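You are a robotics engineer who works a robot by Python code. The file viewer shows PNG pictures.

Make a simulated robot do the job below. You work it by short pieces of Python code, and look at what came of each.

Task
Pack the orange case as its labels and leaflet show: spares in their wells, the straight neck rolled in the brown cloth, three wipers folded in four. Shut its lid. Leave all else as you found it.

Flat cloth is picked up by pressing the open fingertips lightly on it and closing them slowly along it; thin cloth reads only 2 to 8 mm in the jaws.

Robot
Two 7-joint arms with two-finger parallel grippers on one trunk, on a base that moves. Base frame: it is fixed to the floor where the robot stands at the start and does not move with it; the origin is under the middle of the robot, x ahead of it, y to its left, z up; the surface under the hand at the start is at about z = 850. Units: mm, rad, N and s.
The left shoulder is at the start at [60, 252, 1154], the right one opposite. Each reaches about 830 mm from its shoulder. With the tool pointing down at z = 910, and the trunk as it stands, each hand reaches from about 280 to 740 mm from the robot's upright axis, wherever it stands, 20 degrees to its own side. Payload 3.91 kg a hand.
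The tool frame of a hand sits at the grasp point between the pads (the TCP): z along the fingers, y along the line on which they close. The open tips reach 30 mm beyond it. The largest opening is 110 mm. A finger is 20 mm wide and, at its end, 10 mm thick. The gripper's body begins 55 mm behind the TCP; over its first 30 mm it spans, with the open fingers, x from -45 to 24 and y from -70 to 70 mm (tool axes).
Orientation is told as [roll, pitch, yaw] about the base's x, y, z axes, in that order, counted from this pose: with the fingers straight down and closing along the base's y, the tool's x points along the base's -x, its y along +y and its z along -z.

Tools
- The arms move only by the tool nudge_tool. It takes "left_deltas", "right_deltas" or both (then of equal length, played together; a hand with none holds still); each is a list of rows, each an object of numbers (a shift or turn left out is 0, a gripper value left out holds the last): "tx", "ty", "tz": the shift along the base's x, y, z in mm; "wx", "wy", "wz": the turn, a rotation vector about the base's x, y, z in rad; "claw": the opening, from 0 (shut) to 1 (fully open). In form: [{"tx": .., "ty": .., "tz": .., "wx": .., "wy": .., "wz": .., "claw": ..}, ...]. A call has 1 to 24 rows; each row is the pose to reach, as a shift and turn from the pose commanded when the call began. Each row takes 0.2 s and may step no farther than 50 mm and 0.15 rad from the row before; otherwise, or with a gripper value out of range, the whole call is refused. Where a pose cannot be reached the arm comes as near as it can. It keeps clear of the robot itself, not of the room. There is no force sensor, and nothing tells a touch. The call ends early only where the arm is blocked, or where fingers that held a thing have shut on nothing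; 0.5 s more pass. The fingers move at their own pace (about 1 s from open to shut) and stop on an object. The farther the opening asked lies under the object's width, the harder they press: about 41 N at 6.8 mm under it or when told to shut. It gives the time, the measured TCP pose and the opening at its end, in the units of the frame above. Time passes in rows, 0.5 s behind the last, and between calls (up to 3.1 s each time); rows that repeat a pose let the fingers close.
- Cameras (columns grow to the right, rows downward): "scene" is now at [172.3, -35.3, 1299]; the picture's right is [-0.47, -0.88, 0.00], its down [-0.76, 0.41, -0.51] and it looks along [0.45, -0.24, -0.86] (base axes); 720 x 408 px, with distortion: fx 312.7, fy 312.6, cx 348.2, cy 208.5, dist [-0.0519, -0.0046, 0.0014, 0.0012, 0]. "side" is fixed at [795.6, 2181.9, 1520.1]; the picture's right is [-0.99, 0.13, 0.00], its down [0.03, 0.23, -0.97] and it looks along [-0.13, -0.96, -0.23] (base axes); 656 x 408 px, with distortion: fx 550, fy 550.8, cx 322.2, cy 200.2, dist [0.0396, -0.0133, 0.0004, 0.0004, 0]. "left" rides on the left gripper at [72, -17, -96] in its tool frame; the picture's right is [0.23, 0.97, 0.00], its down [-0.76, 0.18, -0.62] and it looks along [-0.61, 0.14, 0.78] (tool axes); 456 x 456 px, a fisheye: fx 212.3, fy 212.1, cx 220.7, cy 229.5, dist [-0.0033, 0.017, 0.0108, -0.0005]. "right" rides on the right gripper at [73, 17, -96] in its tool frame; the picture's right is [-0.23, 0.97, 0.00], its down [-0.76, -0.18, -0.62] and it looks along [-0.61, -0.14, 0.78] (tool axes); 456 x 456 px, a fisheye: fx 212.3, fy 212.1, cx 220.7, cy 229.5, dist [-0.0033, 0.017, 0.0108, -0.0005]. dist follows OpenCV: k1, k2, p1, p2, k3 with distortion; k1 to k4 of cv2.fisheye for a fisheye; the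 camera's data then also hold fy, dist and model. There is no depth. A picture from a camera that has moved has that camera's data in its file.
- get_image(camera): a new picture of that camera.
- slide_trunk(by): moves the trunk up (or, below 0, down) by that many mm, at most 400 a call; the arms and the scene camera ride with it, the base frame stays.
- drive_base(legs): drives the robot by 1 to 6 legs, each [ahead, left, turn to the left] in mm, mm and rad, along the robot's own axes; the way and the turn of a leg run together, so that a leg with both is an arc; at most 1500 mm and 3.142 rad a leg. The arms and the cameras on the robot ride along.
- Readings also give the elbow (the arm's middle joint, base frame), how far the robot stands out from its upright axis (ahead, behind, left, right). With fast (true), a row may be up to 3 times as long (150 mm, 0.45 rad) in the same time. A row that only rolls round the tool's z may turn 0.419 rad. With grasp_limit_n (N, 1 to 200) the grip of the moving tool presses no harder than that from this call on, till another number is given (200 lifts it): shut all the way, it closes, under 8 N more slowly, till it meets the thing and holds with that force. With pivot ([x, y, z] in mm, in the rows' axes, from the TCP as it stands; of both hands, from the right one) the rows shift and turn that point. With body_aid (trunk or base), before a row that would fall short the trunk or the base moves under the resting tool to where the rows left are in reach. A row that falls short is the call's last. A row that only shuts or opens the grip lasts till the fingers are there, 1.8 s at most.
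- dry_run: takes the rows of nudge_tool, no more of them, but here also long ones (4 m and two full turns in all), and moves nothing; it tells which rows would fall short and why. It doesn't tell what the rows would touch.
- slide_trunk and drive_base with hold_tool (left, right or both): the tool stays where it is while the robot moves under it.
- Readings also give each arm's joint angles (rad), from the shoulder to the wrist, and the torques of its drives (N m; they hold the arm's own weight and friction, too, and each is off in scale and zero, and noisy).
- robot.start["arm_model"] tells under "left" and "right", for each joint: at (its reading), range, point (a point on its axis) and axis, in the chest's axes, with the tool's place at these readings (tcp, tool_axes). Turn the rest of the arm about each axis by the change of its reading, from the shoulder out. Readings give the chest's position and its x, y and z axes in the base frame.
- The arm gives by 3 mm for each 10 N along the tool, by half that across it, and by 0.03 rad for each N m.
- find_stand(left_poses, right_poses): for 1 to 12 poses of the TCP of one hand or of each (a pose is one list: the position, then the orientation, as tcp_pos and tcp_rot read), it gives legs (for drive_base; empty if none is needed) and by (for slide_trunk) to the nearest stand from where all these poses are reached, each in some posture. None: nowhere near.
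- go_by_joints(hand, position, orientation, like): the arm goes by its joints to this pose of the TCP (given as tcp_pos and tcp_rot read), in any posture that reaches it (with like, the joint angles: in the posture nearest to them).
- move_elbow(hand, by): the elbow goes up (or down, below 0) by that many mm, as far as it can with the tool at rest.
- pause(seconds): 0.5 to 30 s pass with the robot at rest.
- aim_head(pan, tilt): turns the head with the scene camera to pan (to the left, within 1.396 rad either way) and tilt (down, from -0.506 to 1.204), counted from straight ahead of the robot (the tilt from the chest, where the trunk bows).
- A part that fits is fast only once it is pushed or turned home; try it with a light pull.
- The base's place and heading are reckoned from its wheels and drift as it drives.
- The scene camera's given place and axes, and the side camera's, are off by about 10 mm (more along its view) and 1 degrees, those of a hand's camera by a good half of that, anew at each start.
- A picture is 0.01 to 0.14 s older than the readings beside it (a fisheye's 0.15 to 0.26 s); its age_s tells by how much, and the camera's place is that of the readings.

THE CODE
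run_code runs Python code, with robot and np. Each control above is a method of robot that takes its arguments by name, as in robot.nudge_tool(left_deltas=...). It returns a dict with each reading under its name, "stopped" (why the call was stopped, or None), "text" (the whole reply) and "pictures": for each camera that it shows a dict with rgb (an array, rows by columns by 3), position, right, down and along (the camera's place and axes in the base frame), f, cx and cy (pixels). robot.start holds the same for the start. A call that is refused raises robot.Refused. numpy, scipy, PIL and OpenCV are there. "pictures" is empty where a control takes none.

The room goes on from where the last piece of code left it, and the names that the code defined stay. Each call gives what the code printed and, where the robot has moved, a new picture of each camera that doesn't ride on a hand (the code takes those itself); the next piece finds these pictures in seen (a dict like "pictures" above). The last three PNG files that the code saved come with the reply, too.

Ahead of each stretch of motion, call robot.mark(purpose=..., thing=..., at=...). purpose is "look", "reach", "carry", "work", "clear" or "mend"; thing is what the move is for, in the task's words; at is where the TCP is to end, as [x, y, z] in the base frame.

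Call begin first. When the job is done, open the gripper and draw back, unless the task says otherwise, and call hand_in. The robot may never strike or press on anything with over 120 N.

Request:
begin()

```text
The code runs in /workdir/runs/start0.
clock: 0.0
left_tcp_pos: [499.1, 16.4, 1095.4]
left_tcp_rot: [0.0, -0.005, 0.005]
left_opening: 110.0
left_joint angles: [2.262, 0.225, -1.515, 1.471, -1.34, 1.703, -1.869]
left_joint torques: [18.02, 3.43, 7.72, -1.66, 0.3, -0.29, -0.37]
left_elbow: [380.0, 296.8, 1238.0]
right_tcp_pos: [420.0, -410.5, 1129.9]
right_tcp_rot: [-0.003, -0.004, 0.003]
right_opening: 110.0
right_joint angles: [0.157, 2.107, 0.443, 1.878, 2.089, -1.52, 0.487]
right_joint torques: [8.93, 10.57, 7.69, -3.53, -0.02, -0.06, -0.11]
right_elbow: [135.9, -531.2, 1320.2]
trunk travel left (down, up): [-416.0, 99.0]
robot x, y, heading: [0.4, 1.0, -0.002]
stands out: [540.0, 280.0, 360.0, 610.0]
chest position: [41.5, 0.1, 1162.4]
chest axes: [[0.9052, 0.0, -0.425], [0.0, 1.0, 0.0], [0.425, 0.0, 0.9052]]
head pan, tilt: [-0.49, 1.04]
at 0 s; pictures: scene, side
```

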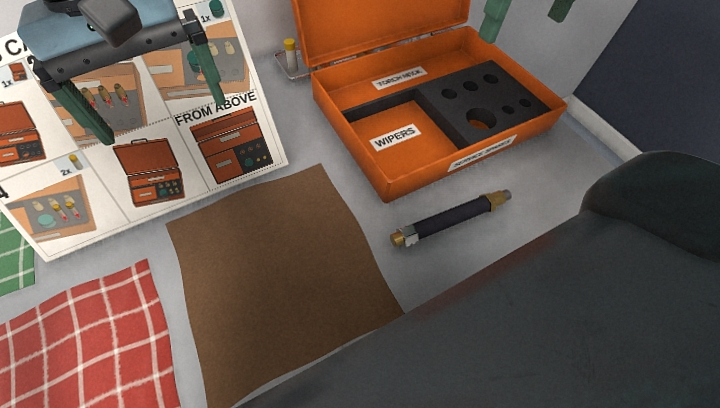

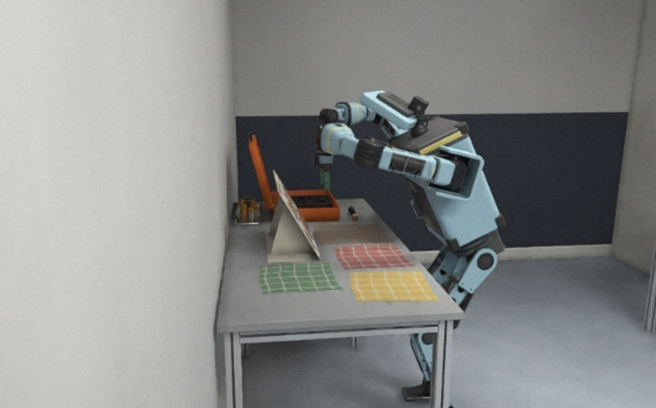

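```python
import cv2, json
from PIL import Image
print(robot.start.keys())
print(robot.start['arm_model'])
def save(p,name,scale=1,crop=None):
    im=p['rgb'] if isinstance(p,dict) else p
    if crop: im=im[crop[1]:crop[3],crop[0]:crop[2]]
    if scale!=1: im=cv2.resize(im,None,fx=scale,fy=scale,interpolation=cv2.INTER_CUBIC)
    Image.fromarray(im).save(name)
r=robot.get_image(camera='left'); print(r['text']); L0=r['pictures']['left']
print({k:v for k,v in L0.items() if k!='rgb'})
r=robot.get_image(camera='right'); R0=r['pictures']['right']
S0=robot.start['pictures']['scene']
save(L0,'l.png',2);save(R0,'r.png',2);save(S0,'s.png',2)
```

```text
dict_keys(['stopped', 'text', 'clock', 'left_tcp_pos', 'left_tcp_rot', 'left_opening', 'left_joint angles', 'left_joint torques', 'left_elbow', 'right_tcp_pos', 'right_tcp_rot', 'right_opening', 'right_joint angles', 'right_joint torques', 'right_elbow', 'trunk travel left (down, up)', 'robot x, y, heading', 'stands out', 'chest position', 'chest axes', 'head pan, tilt', 'pictures', 'arm_model'])
{'left': {'at': [2.26125, 0.22585, -1.51495, 1.47096, -1.34094, 1.70344, -1.8696], 'range': [[-1.15192, 2.96706], [-0.40143, 2.56563], [-2.56563, 2.56563], [0.03491, 2.51327], [-2.86234, 2.86234], [-2.00713, 2.00713], [-3.00197, 3.00197]], 'point': [[20.0, 182.0, 0.0], [20.0, 252.0, 0.0], [95.0, 274.4, 62.0], [274.2, 297.3, 212.1], [316.9, 213.9, 254.3], [361.0, 16.3, 305.8], [384.6, 16.3, 256.1]], 'axis': [[0.0, -1.0, 0.0], [-0.6369, 0.0, 0.771], [-0.7514, -0.2239, -0.6207], [0.6455, -0.0544, -0.7618], [-0.2111, 0.9459, -0.2463], [0.8618, 0.299, 0.4098], [-0.4293, -0.0004, 0.9032]], 'slides': [False, False, False, False, False, False, False], 'tcp': [442.6, 16.4, 134.2], 'tool_axes': [[-0.9031, -0.0048, -0.4293], [-0.0045, 1.0, -0.0017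], [0.4293, 0.0004, -0.9032]]}, 'right': {'at': [0.1576, 2.10714, 0.44366, 1.87885, 2.08986, -1.52001, 0.48642], 'range': [[-1.15192, 2.96706], [-0.40143, 2.56563], [-2.56563, 2.56563], [0.03491, 2.51327], [-2.86234, 2.86234], [-2.00713, 2.00713], [-3.00197, 3.00197]], 'point': [[20.0, -182.0, 0.0], [20.0, -252.0, 0.0], [12.0, -337.8, 50.4], [18.3, -531.5, 183.1], [104.1, -507.9, 234.6], [275.3, -409.8, 303.3], [298.8, -410.0, 253.6]], 'axis': [[0.0, -1.0, 0.0], [-0.9876, 0.0, -0.157], [-0.0802, -0.8596, 0.5047], [-0.5457, 0.4616, 0.6994], [0.8192, 0.4696, 0.3293], [0.4239, -0.8825, 0.204], [0.4275, -0.0036, -0.904]], 'slides': [False, False, False, False, False, False, False], 'tcp': [356.5, -410.5, 131.6], 'tool_axes': [[-0.904, -0.0033, -0.4275], [-0.0014, 1.0, -0.0047], [0.4275, -0.0036, -0.904]]}}
taken
{'position': array([ 426.2,   -1.8, 1190.4]), 'right': array([-2.320e-01,  9.728e-01,  1.000e-04]), 'down': array([0.7574, 0.1806, 0.6276]), 'along': array([ 0.6105,  0.1456, -0.7786]), 'f': 212.3, 'cx': 220.7, 'cy': 229.5, 'fy': 212.1, 'dist': array([-0.0033,  0.017 ,  0.0108, -0.0005]), 'model': 'fisheye', 'age_s': 0.213}
at 0 s; pictures: l.png, r.png, s.png
```

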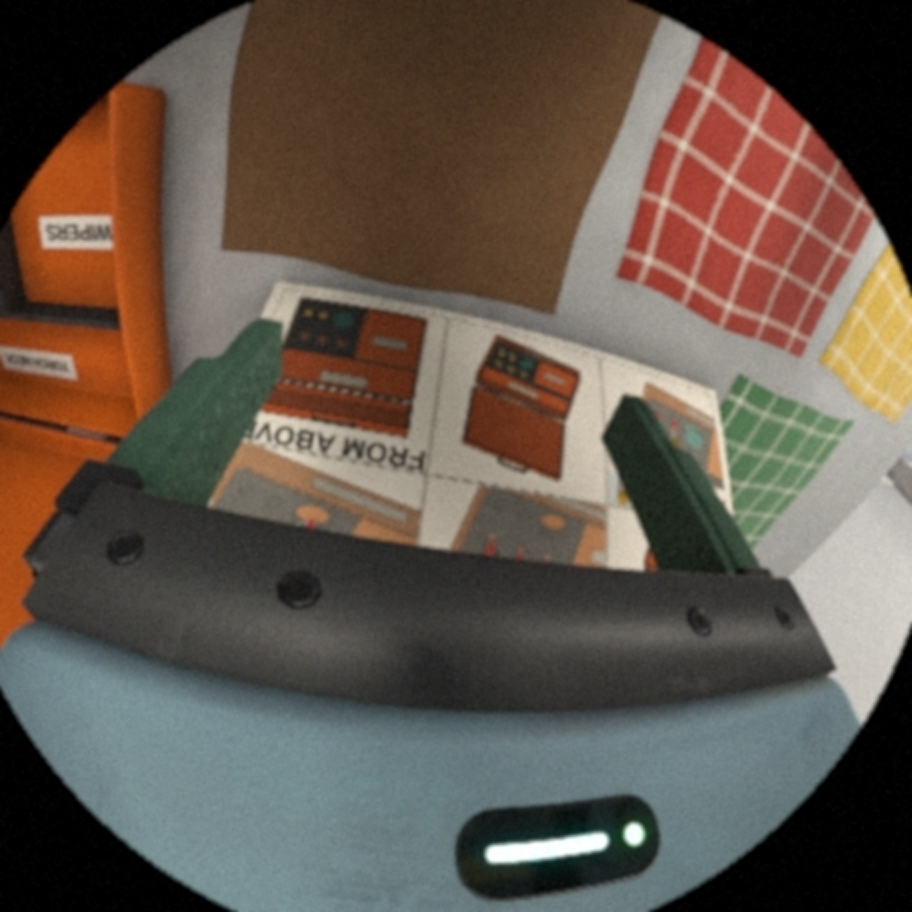

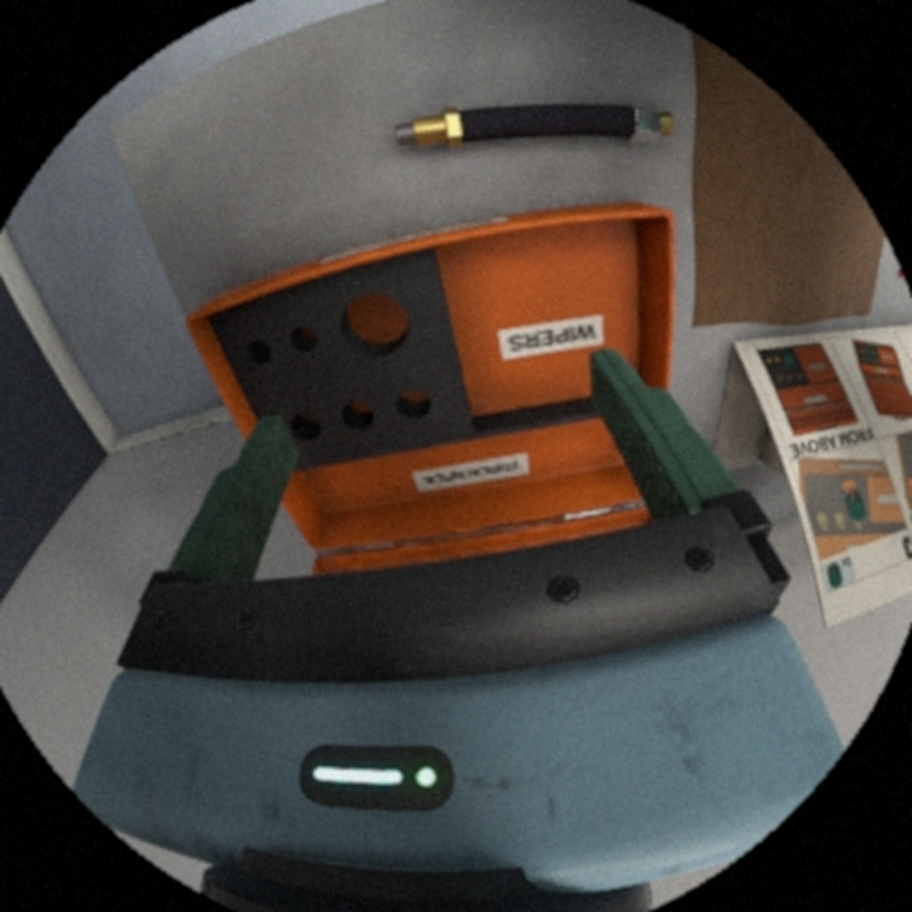

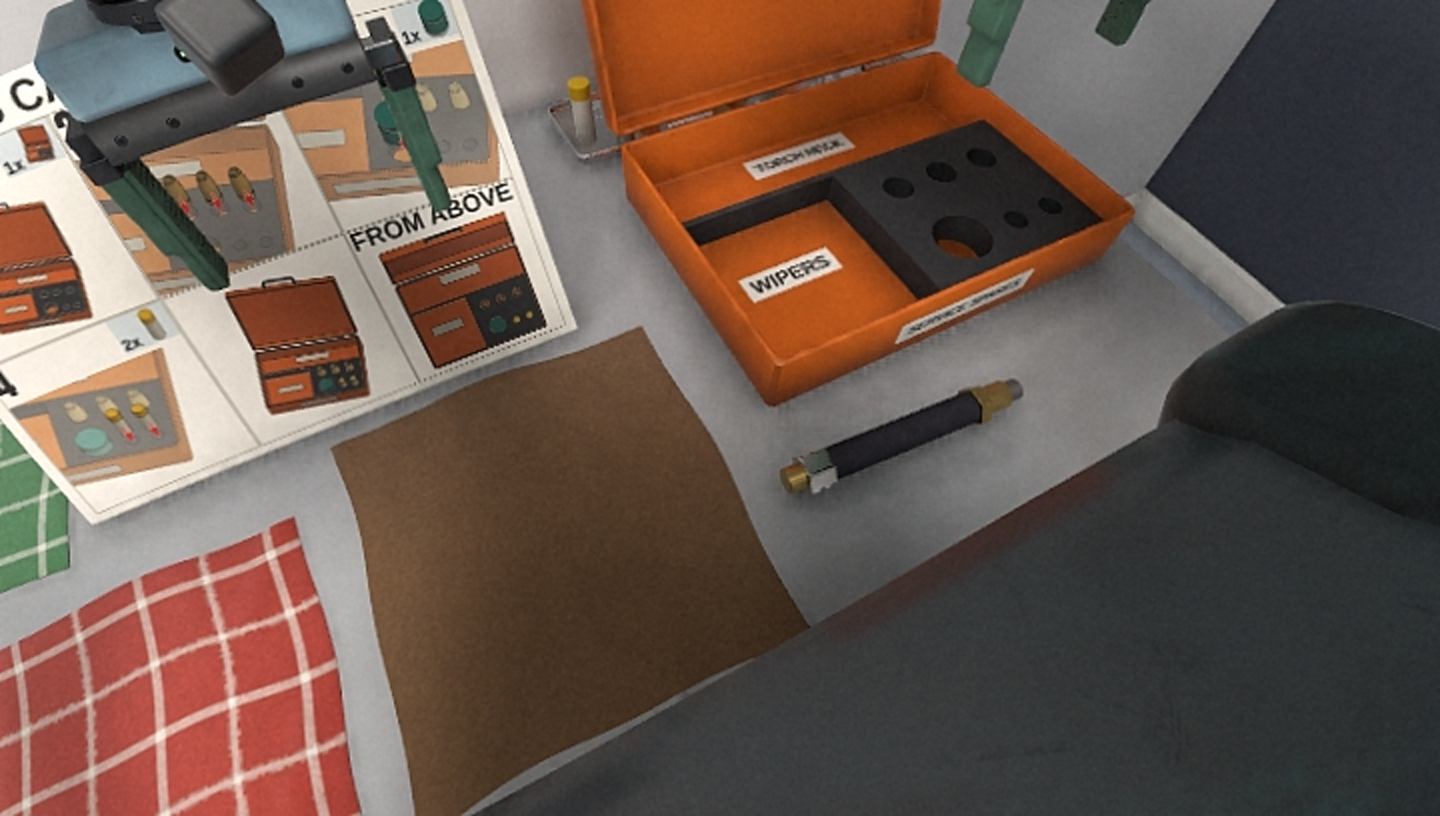

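```python
D0=robot.start['pictures']['side']
save(D0,'d.png',5,(200,110,460,330))
robot.mark(purpose='look',thing='leaflet and wipers',at=[499,16,1095])
r=robot.aim_head(pan=0.45,tilt=0.8); print(r['text'])
S1=robot.get_image(camera='scene')['pictures']['scene']
save(S1,'s.png',2)
```

```text
clock: 1.6
left_tcp_pos: [499.1, 16.4, 1095.4]
left_tcp_rot: [0.0, -0.005, 0.005]
left_opening: 110.0
left_joint angles: [2.262, 0.225, -1.515, 1.471, -1.34, 1.703, -1.869]
left_joint torques: [17.95, 3.9, 7.7, -1.67, 0.37, -0.34, -0.47]
left_elbow: [380.0, 296.8, 1238.0]
right_tcp_pos: [420.0, -410.5, 1129.9]
right_tcp_rot: [-0.003, -0.004, 0.003]
right_opening: 110.0
right_joint angles: [0.157, 2.107, 0.443, 1.878, 2.089, -1.52, 0.487]
right_joint torques: [8.95, 10.74, 7.76, -3.63, -0.02, -0.12, -0.06]
right_elbow: [135.9, -531.2, 1320.2]
trunk travel left (down, up): [-416.0, 99.0]
robot x, y, heading: [0.4, 1.0, -0.002]
stands out: [540.0, 280.0, 360.0, 610.0]
chest position: [41.5, 0.1, 1162.4]
chest axes: [[0.9052, 0.0, -0.425], [0.0, 1.0, 0.0], [0.425, 0.0, 0.9052]]
head pan, tilt: [0.449, 0.799]
at 2 s; pictures: scene, side, d.png, s.png
```

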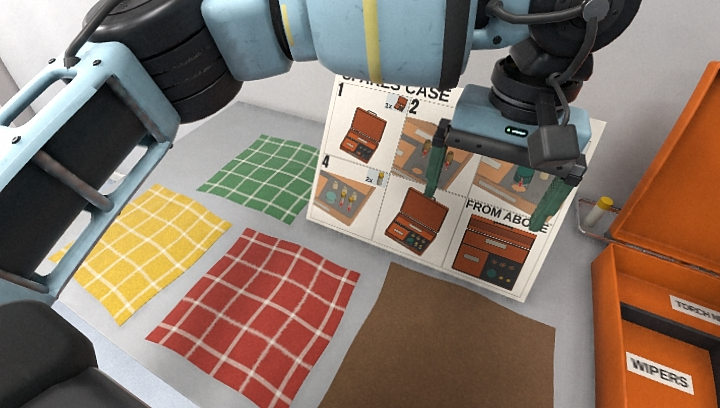

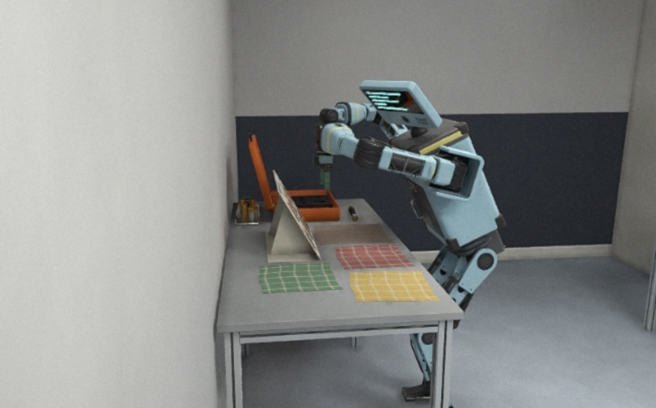

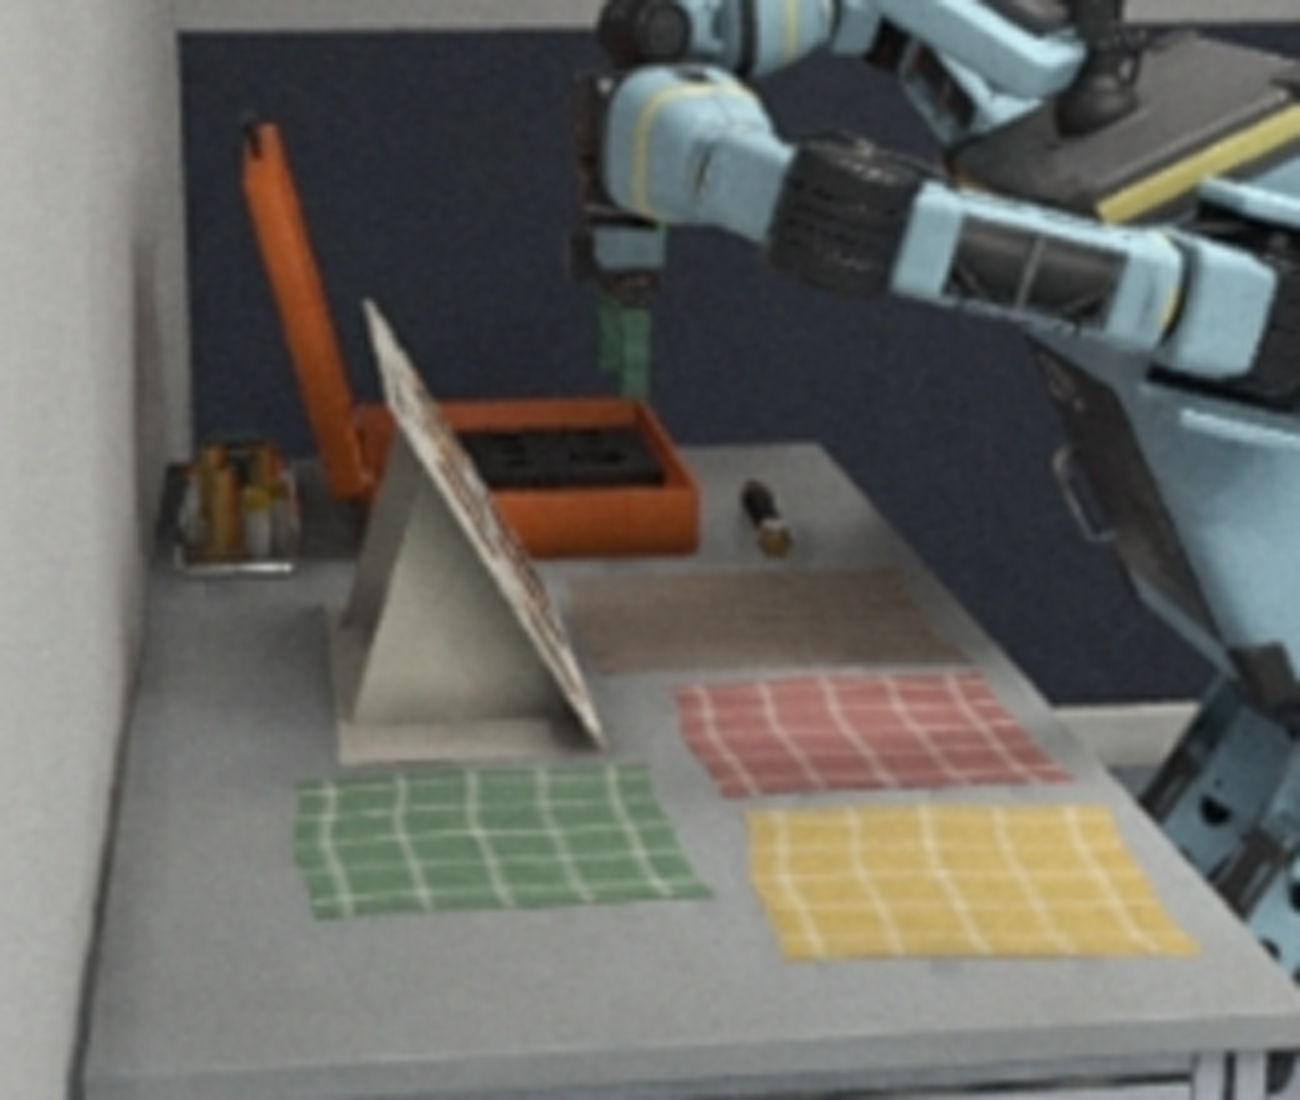

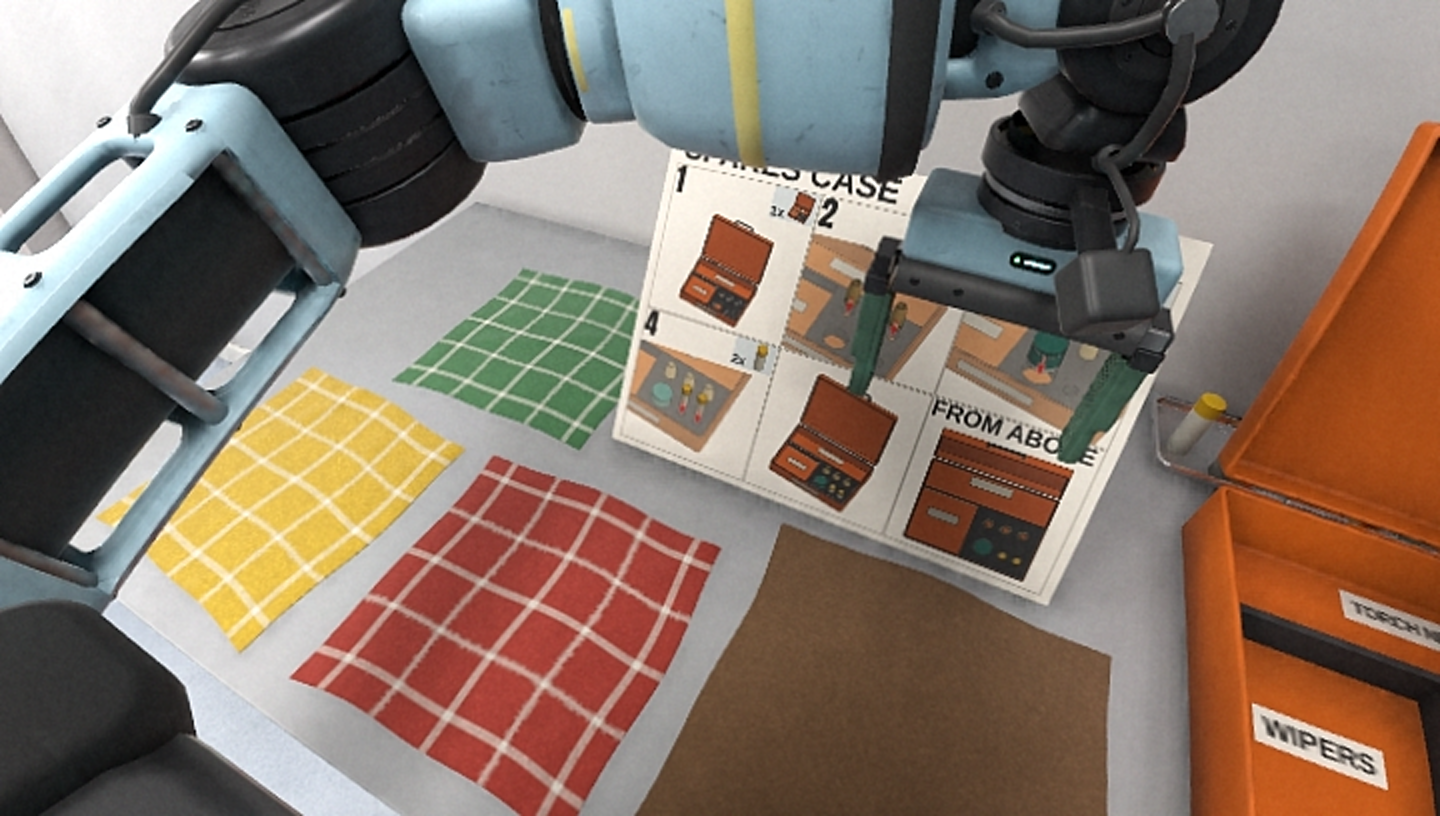

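```python
from scipy.spatial.transform import Rotation as Rot
np.set_printoptions(precision=1,suppress=True,linewidth=150)
def Kof(p): return np.array([[p['f'],0,p['cx']],[0,p.get('fy',p['f']),p['cy']],[0,0,1.]])
def Rof(p): return np.array([p['right'],p['down'],p['along']]).T
def ray(p,uv):
    pt=np.array(uv,float).reshape(-1,1,2)
    if p.get('model')=='fisheye': n=cv2.fisheye.undistortPoints(pt,Kof(p),np.array(p['dist'],float))
    else: n=cv2.undistortPoints(pt,Kof(p),np.array(p['dist'],float))
    n=n.reshape(-1,2); d=np.c_[n,np.ones(len(n))]@Rof(p).T
    d/=np.linalg.norm(d,axis=1,keepdims=True)
    return d[0] if np.ndim(uv)==1 else d
def onz(p,uv,z):
    d=ray(p,uv); o=np.array(p['position'])
    t=(z-o[2])/d[...,2]
    return o+d*t[...,None] if d.ndim>1 else o+d*t
def proj(p,X):
    X=np.array(X,float); c=(X.reshape(-1,3)-p['position'])@Rof(p)
    if p.get('model')=='fisheye':
        r=np.hypot(c[:,0],c[:,1]); th=np.arctan2(r,c[:,2]); k=p['dist']
        td=th*(1+k[0]*th**2+k[1]*th**4+k[2]*th**6+k[3]*th**8)
        u=np.c_[p['f']*td*c[:,0]/r+p['cx'],p['fy']*td*c[:,1]/r+p['cy']]
    else: u=cv2.projectPoints(c.reshape(-1,1,3),np.zeros(3),np.zeros(3),Kof(p),np.array(p['dist'],float))[0].reshape(-1,2)
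    return u[0] if X.ndim==1 else u
def tri(*obs):
    A=np.zeros((3,3));b=np.zeros(3)
    for p,uv in obs:
        d=ray(p,uv);M=np.eye(3)-np.outer(d,d);A+=M;b+=M@p['position']
    X=np.linalg.solve(A,b)
    res=[float(np.linalg.norm(np.cross(X-p['position'],ray(p,uv)))) for p,uv in obs]
    return X,np.round(res,1)
def h(u,v,s=2): return ((u+.5)/s-.5,(v+.5)/s-.5)
def ortho(p,z,x0,x1,y0,y1,s=2,grid=50):
    # up = +x, left=+y
    xs=x1-np.arange(int((x1-x0)*s))/s; ys=y1-np.arange(int((y1-y0)*s))/s
    X,Y=np.meshgrid(xs,ys,indexing='ij')
    P=np.stack([X,Y,np.full_like(X,z)],-1).reshape(-1,3)
    uv=proj(p,P).astype(np.float32)
    c=(P-p['position'])@Rof(p)
    if p.get('model')!='fisheye': uv[(c[:,2]<=0)|(np.hypot(c[:,0],c[:,1])>1.6*c[:,2])]=-10
    uv=uv.reshape(X.shape+(2,))
    im=cv2.remap(p['rgb'],uv[...,0],uv[...,1],cv2.INTER_CUBIC)
    if grid:
        ov=im.copy()
        for x in range(int(np.ceil(x0/grid)*grid),int(x1)+1,grid):
            v=int((x1-x)*s); cv2.line(ov,(0,v),(im.shape[1],v),(0,255,255),1)
        for y in range(int(np.ceil(y0/grid)*grid),int(y1)+1,grid):
            u=int((y1-y)*s); cv2.line(ov,(u,0),(u,im.shape[0]),(0,255,255),1)
        im=cv2.addWeighted(im,.7,ov,.3,0)
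        for x in range(int(np.ceil(x0/grid)*grid),int(x1)+1,grid):
            cv2.putText(im,str(x),(2,int((x1-x)*s)-2),0,.4,(0,255,255),1)
        for y in range(int(np.ceil(y0/grid)*grid),int(y1)+1,grid):
            cv2.putText(im,str(y),(int((y1-y)*s)+2,12),0,.4,(0,255,255),1)
    return im
def sd(u,v): return (200+(u+.5)/5-.5,110+(v+.5)/5-.5)
print('brown far right',tri((S0,h(641,326)),(S1,h(1111,657)),(L0,h(222,249)),(R0,h(693,326))))
print('brown far left',tri((S0,h(331,449)),(S1,h(781,524)),(L0,h(556,313))))
print('red far right',tri((S0,h(294,517)),(S1,h(720,546)),(L0,h(617,276)),(D0,sd(676,688))))
print('red far left',tri((S1,h(493,456)),(L0,h(803,357)),(D0,sd(722,797))))
print('case top near left',tri((S0,h(775,364)),(R0,h(672,210))))
print('case top near right',tri((S0,h(1134,208)),(R0,h(188,320))))
print('case top far left',tri((S0,h(622,146)),(S1,h(1222,487))))
print('yellow top',tri((S0,h(579,83)),(S1,h(1213,401)),(D0,sd(258,492))))
print('bigwell',tri((S0,h(962,237)),(R0,h(377,322))))
print('leaflet br',tri((S0,h(577,329)),(S1,h(1048,605)),(L0,h(275,283)),(R0,h(733,341))))
print('leaflet bl',tri((S0,h(93,524)),(S1,h(612,437)),(D0,sd(603,748))))
a=ortho(S0,850,150,950,-700,900,1);b=ortho(S1,850,150,950,-700,900,1);c=ortho(D0,850,150,950,-700,900,1)
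save(a,'a.png');save(b,'b.png');save(c,'c.png')
```

```text
brown far right (array([ 518.9, -168.8,  844.1]), array([ 6.8,  8.5,  4.8, 10. ]))
brown far left (array([510.3, 114. , 860.1]), array([3.6, 5.8, 2.5]))
red far right (array([469. , 155.6, 852.2]), array([4. , 5.2, 3.3, 2.8]))
red far left (array([467.3, 401.1, 852.4]), array([ 5.6, 10.8, 10.8]))
case top near left (array([ 396.2, -222.2,  898.7]), array([2.7, 2.7]))
case top near right (array([ 398.1, -651.5,  882.4]), array([1.7, 1.7]))
case top far left (array([ 611.9, -197.6,  960.5]), array([2.5, 2.5]))
yellow top (array([ 786.3, -227. ,  919.6]), array([4.2, 8.3, 6.6]))
bigwell (array([ 459. , -481.4,  865.8]), array([3.6, 3.6]))
leaflet br (array([ 542.4, -115.6,  846.7]), array([7.8, 7.8, 4.5, 8.8]))
leaflet bl (array([542.7, 306. , 854.6]), array([5.4, 7.5, 6.9]))
at 2 s; pictures: a.png, b.png, c.png
```

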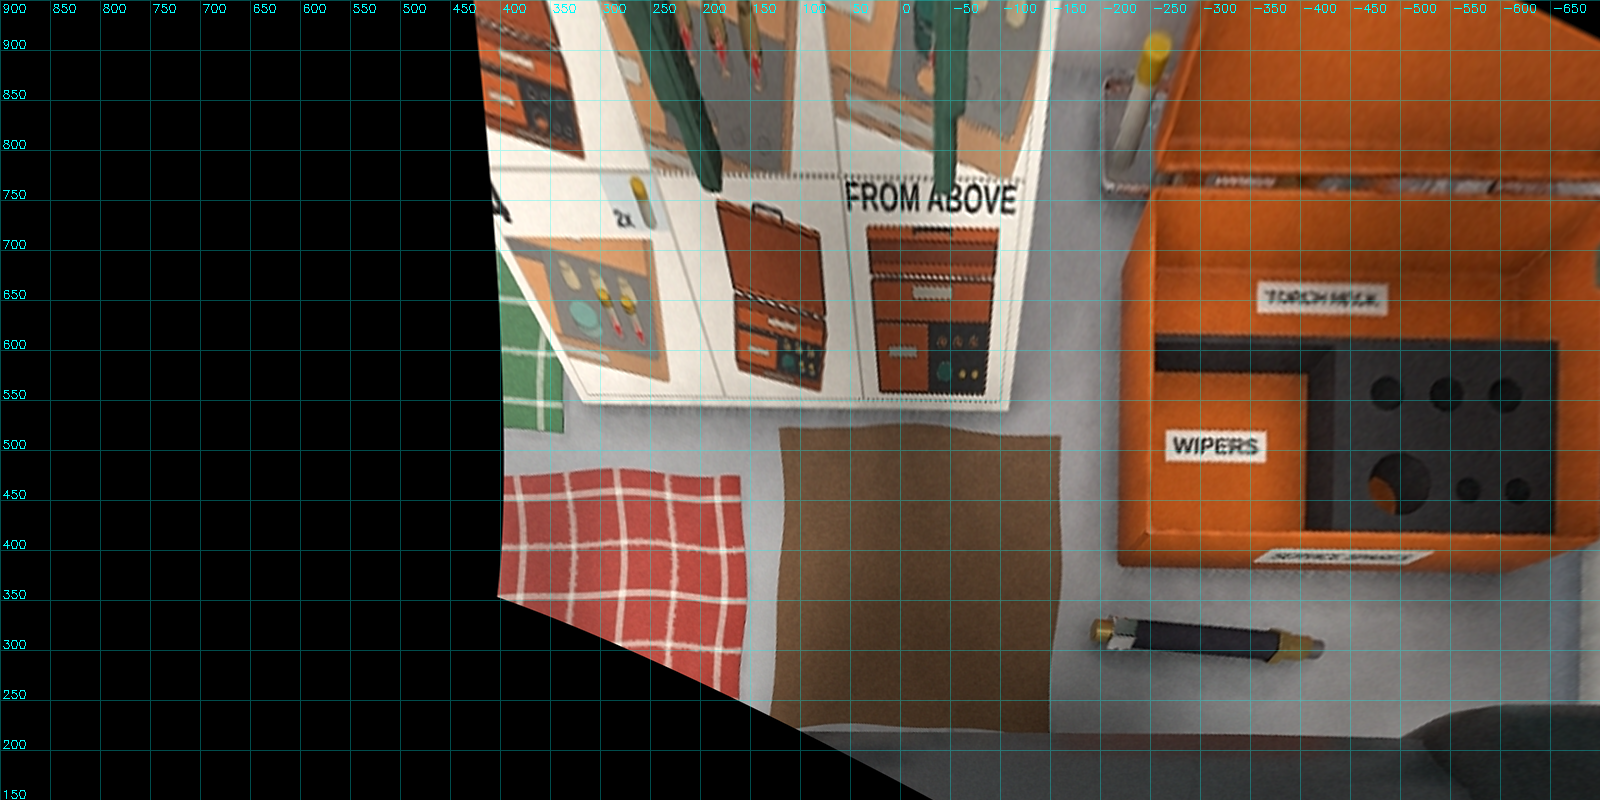

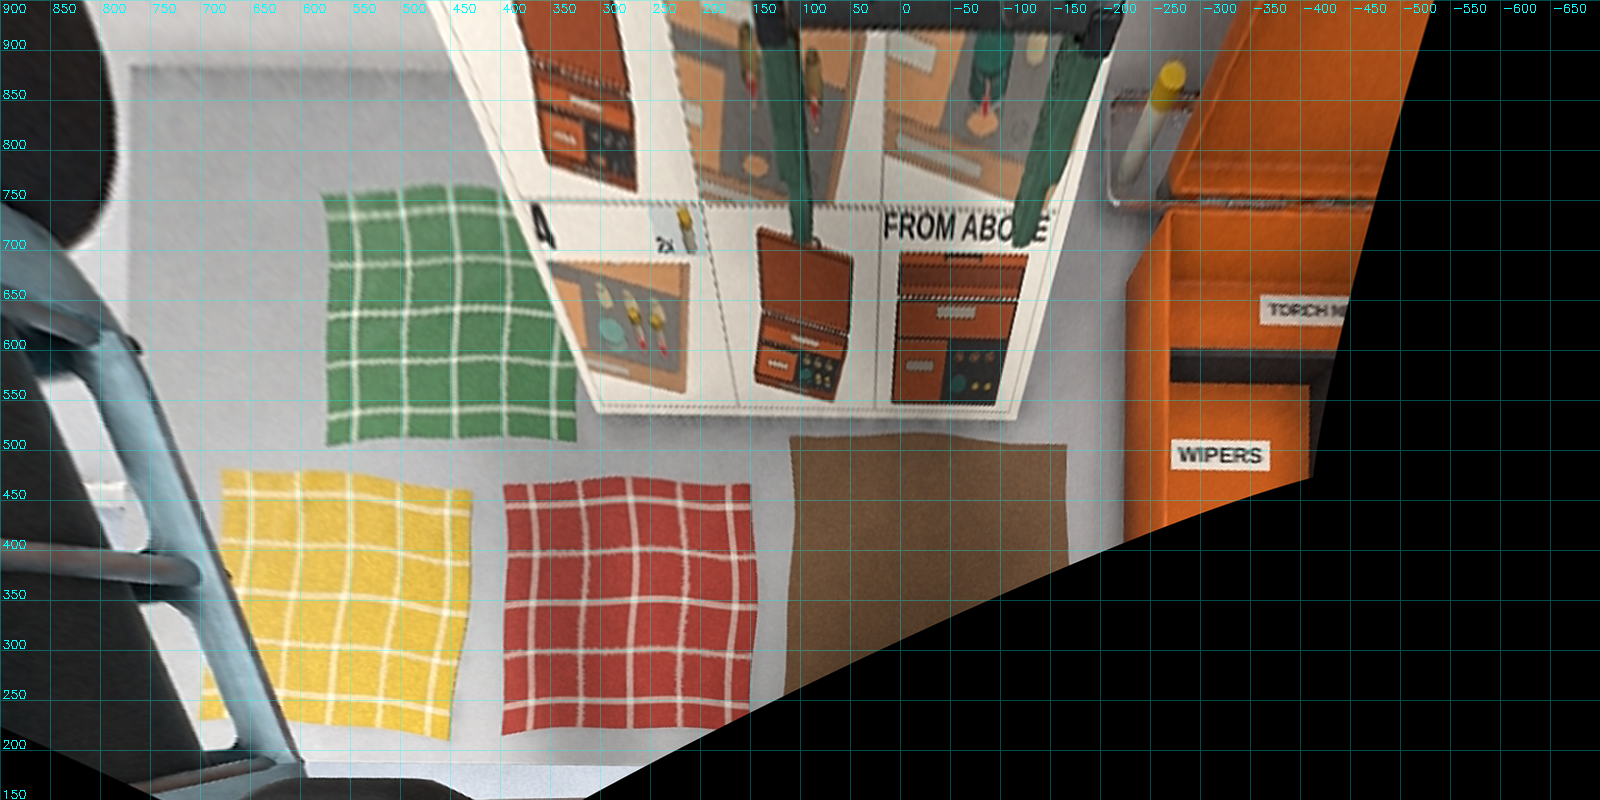

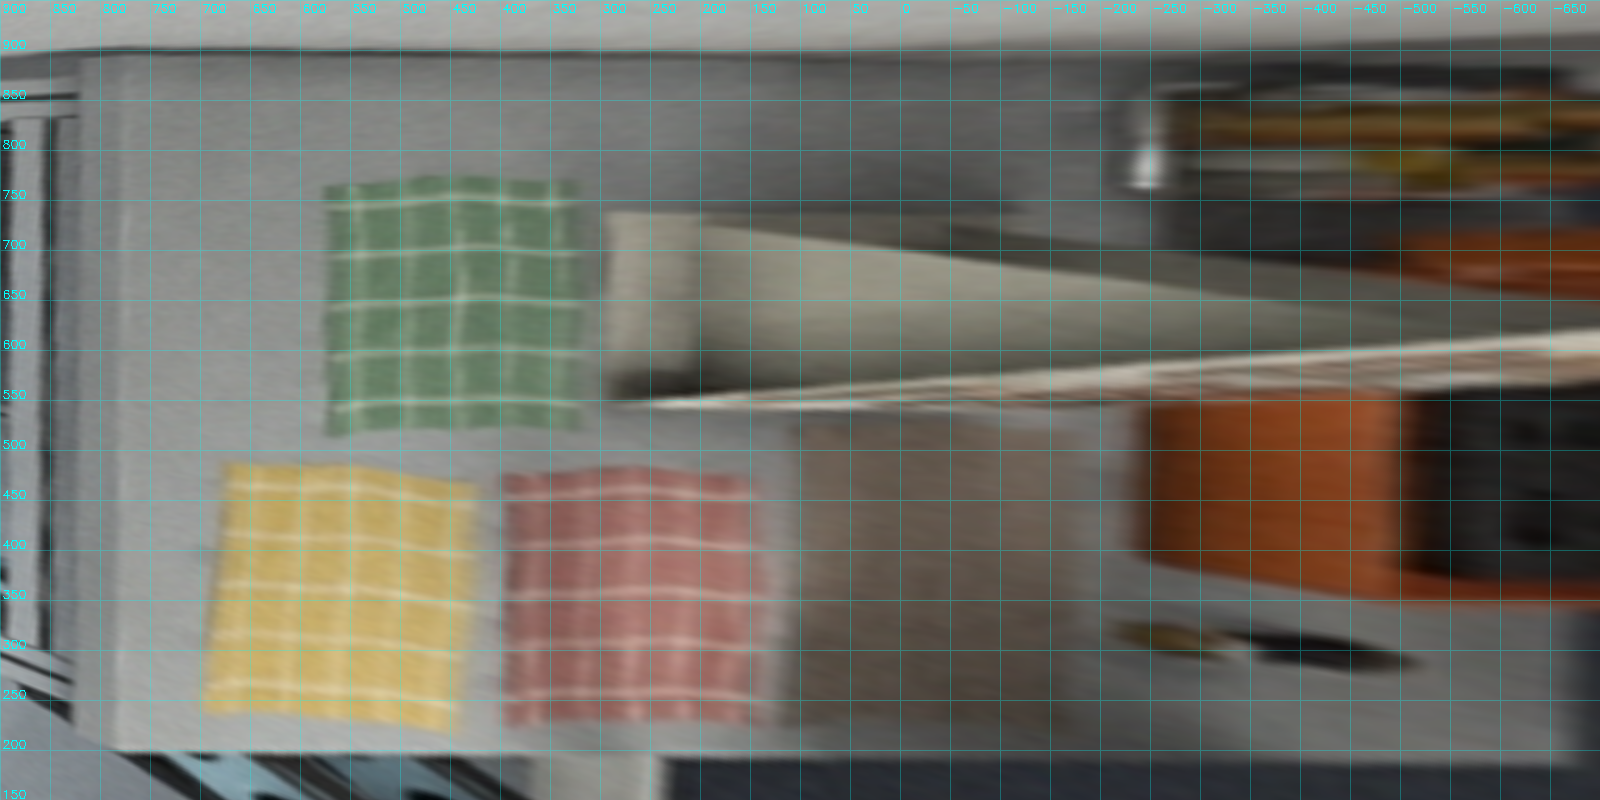

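```python
def ony(p,uv,y):
    d=ray(p,uv);o=p['position'];return o+d*(y-o[1])/d[1]
def onx(p,uv,x):
    d=ray(p,uv);o=p['position'];return o+d*(x-o[0])/d[0]
print('far wall base',onz(D0,(560,256),0),onz(D0,(420,264),0),onz(D0,(608,253),0))
print('lid top near',ony(D0,sd(245,178),-220),ony(D0,sd(282,165),-220),'lid top far',ony(D0,sd(277,122),-600))
print('lid bottom',ony(D0,sd(333,495),-220),ony(D0,sd(365,490),-220))
print('case',ony(D0,sd(697,490),-220),ony(D0,sd(697,552),-220))
print('leaflet top',ony(D0,sd(366,300),305))
print('tray',ony(D0,sd(175,570),-205),ony(D0,sd(293,570),-205))
print('room corner',ony(D0,sd(180,33),-2000),ony(D0,sd(190,440),-2000))
print('S0 wall base',onz(S0,h(1140,205),0),onz(S0,h(1250,310),0))
print('R0 wall base',onz(R0,h(112,452),0),onz(R0,h(222,418),0),onz(R0,h(10,240),0))
save(D0,'d.png',12,(220,180,290,235))
save(S0,'s.png',6,(250,0,490,100))
save(S1,'a.png',4,(295,65,625,310))
```

```text
far wall base [-1782.9 -1945.3     0. ] [ -556.5 -1902.3     0. ] [-2229.1 -1968.5     0. ]
lid top near [ 792.9 -220.  1207.5] [ 760.7 -220.  1218.3] lid top far [ 758.9 -600.  1213.7]
lid bottom [ 723.5 -220.   921.9] [ 694.9 -220.   925.6]
case [ 393.2 -220.   915.5] [ 392.8 -220.   857. ]
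leaflet top [ 713.4  305.  1190.2]
tray [ 865.  -205.   861.9] [ 761.1 -205.   858. ]
room corner [  879.8 -2000.   1193.4] [  887.1 -2000.    573.2]
S0 wall base [  873.1 -1990.8     0. ] [  419.9 -1942.1     0. ]
R0 wall base [  928.  -2076.2     0. ] [  926.8 -1378.2     0. ] [  -71.8 -1946.9     0. ]
at 2 s; pictures: d.png, s.png, a.png
```

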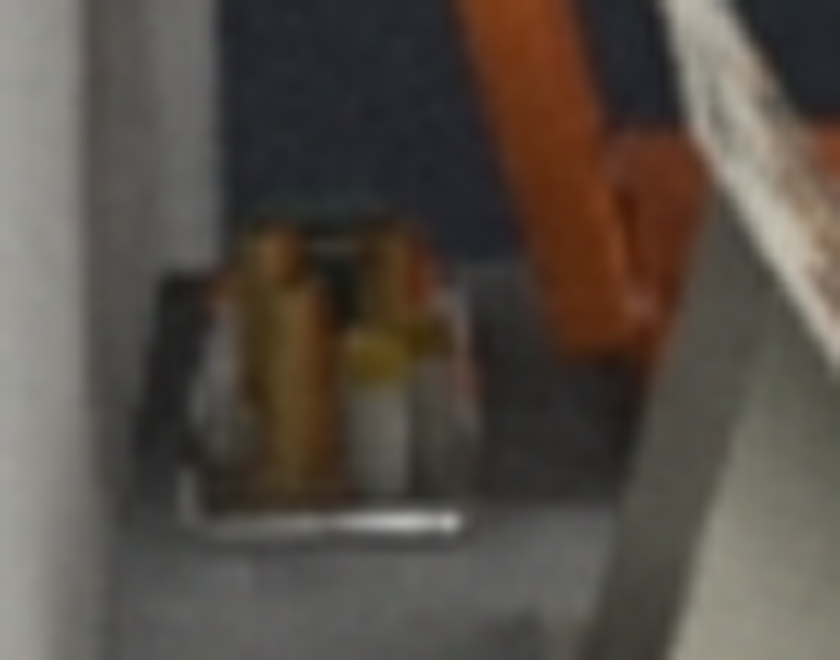

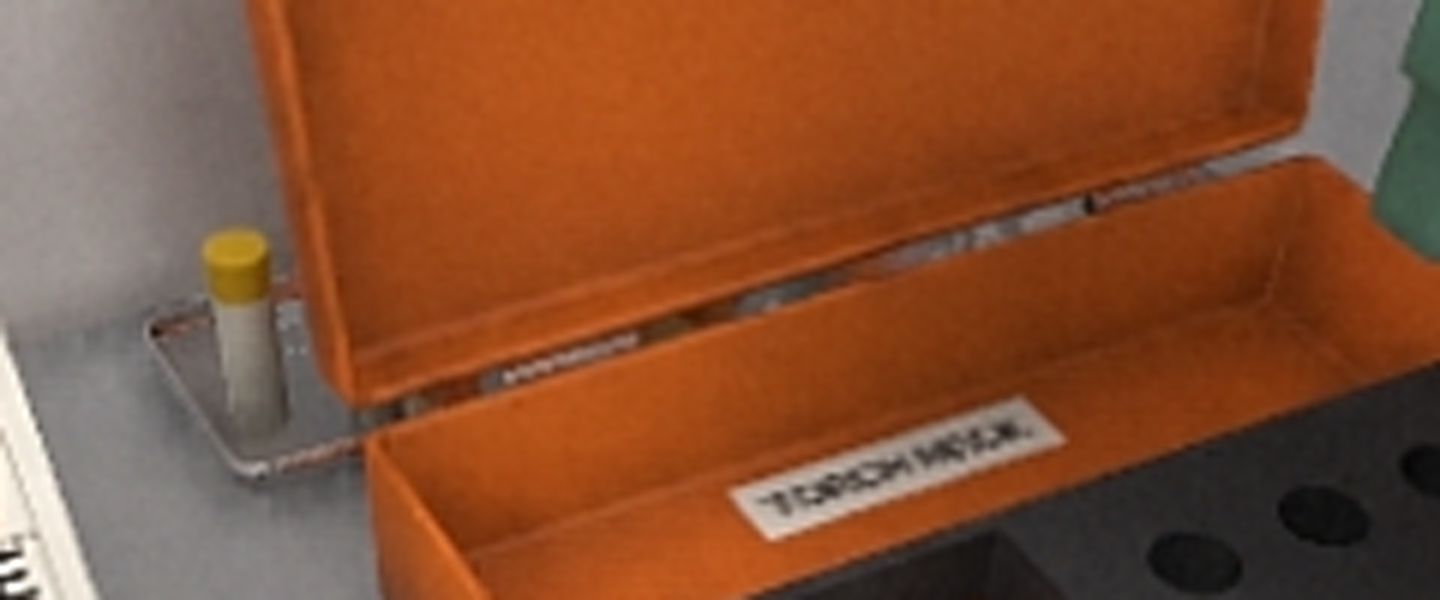

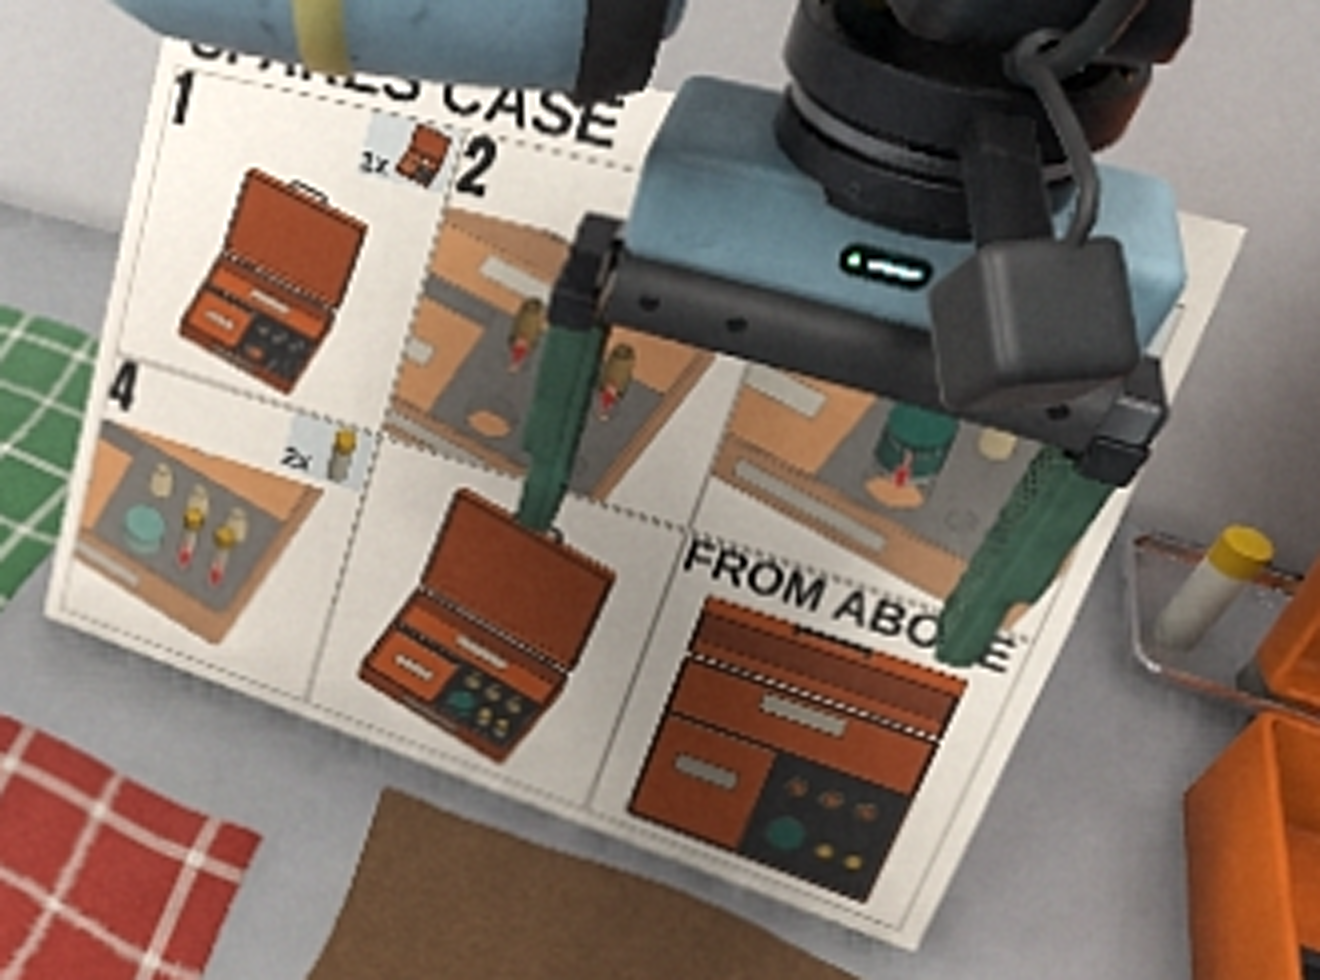

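```python
from scipy.spatial.transform import Slerp
RD=np.diag([-1.,1,-1])
def rpy2R(r): return Rot.from_euler('xyz',r).as_matrix()@RD
def R2rpy(R): return Rot.from_matrix(R@RD).as_euler('xyz')
def rv(v): return Rot.from_rotvec(v).as_matrix()
def Rx(a): return rv([a,0,0])
def Ry(a): return rv([0,a,0])
def Rz(a): return rv([0,0,a])
dg=np.pi/180
def ori(tilt=0,yaw=0,az=0):
    # spin the hand by yaw, then lean fingertips by tilt toward azimuth az (deg)
    return rv(np.array([np.sin(az*dg),-np.cos(az*dg),0])*tilt*dg)@Rz(yaw*dg)@RD
ST=dict(r)
CMD={}
def pose(hd): return np.array(ST[hd+'_tcp_pos'],float),rpy2R(ST[hd+'_tcp_rot'])
def sync(hd=None):
    for x in ([hd] if hd else ['left','right']):
        p,R=pose(x); CMD[x]=[p,R,CMD[x][2] if x in CMD else 110.]
def upd(r):
    for k,v in r.items():
        if k!='pictures': ST[k]=v
    return r
sync()
def show(*hs):
    for x in hs or ('left','right'):
        print(x,'pos',ST[x+'_tcp_pos'],'rot',ST[x+'_tcp_rot'],'open',ST[x+'_opening'],'elb',ST[x+'_elbow'],'\n   q',ST[x+'_joint angles'],'tq',ST[x+'_joint torques'],'\n   cmd',CMD[x][0])
    print('t',ST['clock'],'stopped',ST['stopped'],'base',ST['robot x, y, heading'],'chest',ST['chest position'])
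def W(p=None,R=None,o=None,v=None): return dict(p=p,R=R,o=o,v=v)
def path(hd,wps,step=40.,rstep=0.13,blend=0,ease=True,n=None):
    """waypoints -> list of (p,R,opening) samples; v = mm per row on the leg to that waypoint"""
    p,R,o=CMD[hd]; P=[np.array(p,float)];Rs=[R];O=[o];T=[0.]
    for w in wps:
        p2=np.array(w['p'],float) if w['p'] is not None else P[-1]
        R2=w['R'] if w['R'] is not None else Rs[-1]
        o2=w['o'] if w['o'] is not None else O[-1]
        t=max(np.linalg.norm(p2-P[-1])/(w['v'] or step),Rot.from_matrix(R2@Rs[-1].T).magnitude()/rstep,abs(o2-O[-1])/30.,1e-3)
        P.append(p2);Rs.append(R2);O.append(o2);T.append(T[-1]+t)
    P=np.array(P);T=np.array(T);sl=Slerp(T,Rot.from_matrix(np.array(Rs)))
    N=max(1,int(np.ceil(T[-1]+(1 if ease and T[-1]>2 else 0)-1e-6)))
    if n: N=max(N,n)
    wts=np.ones(N)
    if ease and N>3: wts[0]=wts[-1]=.5
    ts=np.minimum(np.cumsum(wts)/wts.sum()*T[-1],T[-1])
    out=[]
    for t in ts:
        b=min(blend,t,T[-1]-t)
        tt=np.linspace(t-b,t+b,9)
        pp=np.array([np.interp(tt,T,P[:,i]).mean() for i in range(3)])
        out.append((pp,sl(t).as_matrix(),float(np.interp(t,T,O))))
    return out
def rows_of(hd,smp,claw=True):
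    p0,R0_,o0=CMD[hd];rows=[];last=o0
    for p,R,o in smp:
        d=p-p0;w=Rot.from_matrix(R@R0_.T).as_rotvec()
        row=dict(tx=float(d[0]),ty=float(d[1]),tz=float(d[2]),wx=float(w[0]),wy=float(w[1]),wz=float(w[2]))
        if claw and abs(o-last)>1e-6: row['claw']=float(np.clip(o/110.,0,1)); last=o
        rows.append(row)
    return rows
def play(left=None,right=None,**kw):
    S={k:list(v) for k,v in (('left',left),('right',right)) if v}
    n=max(len(v) for v in S.values())
    for v in S.values(): v+= [v[-1]]*(n-len(v))
    for i in range(0,n,24):
        a={k+'_deltas':rows_of(k,v[i:i+24]) for k,v in S.items()}
        r=upd(robot.nudge_tool(**a,**kw))
        for k,v in S.items(): CMD[k]=list(v[i:i+24][-1])
        extra=[l for l in r['text'].split('\n') if not any(l.startswith(s) for s in ('clock','left_','right_','trunk travel','robot x','stands out','chest','head pan'))]
        if extra: print('NOTE',extra)
        if r['stopped'] or any('short' in l for l in extra):
            print('STOPPED',r['stopped']); sync(); return False
    return True
def go(hd,*wps,kw={},**k): return play(**{hd:path(hd,wps,**k)},**kw)
def dry(hd,*wps):
    smp=[(np.array(w['p'],float),w['R'],CMD[hd][2]) for w in wps]
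    r=robot.dry_run(**{hd+'_deltas':rows_of(hd,smp)}); return r['text']
def pic(c): return robot.get_image(camera=c)['pictures'][c]
def mark(p,t,at): robot.mark(purpose=p,thing=t,at=[float(x) for x in at])
mark('look','leaflet',[400,330,1130])
go('left',W([400,330,1130],RD),step=48)
show()
S2=pic('scene'); save(S2,'a.png',4,(295,55,625,310))
```

```text
NOTE ["left joints allow a turn about the tool's z of: [0.698, -5.236]"]
left pos [399.5, 329.7, 1129.8] rot [0.0, 0.002, -0.005] open 110.0 elb [211.0, 544.9, 1205.9] 
   q [2.314, 1.161, -1.389, 2.04, -1.237, 1.92, -2.197] tq [11.1, -1.15, 7.36, -2.07, 0.29, -0.31, -0.42] 
   cmd [ 400.  330. 1130.]
right pos [420.0, -410.6, 1129.9] rot [-0.003, -0.004, 0.003] open 110.0 elb [136.2, -532.1, 1320.1] 
   q [0.159, 2.107, 0.443, 1.878, 2.091, -1.52, 0.487] tq [8.39, 10.94, 7.76, -3.29, -0.03, -0.09, -0.07] 
   cmd [ 420.  -410.5 1129.9]
t 3.7 stopped None base [0.4, 1.0, -0.002] chest [41.6, -0.0, 1162.1]
at 4 s; pictures: scene, side, a.png
```

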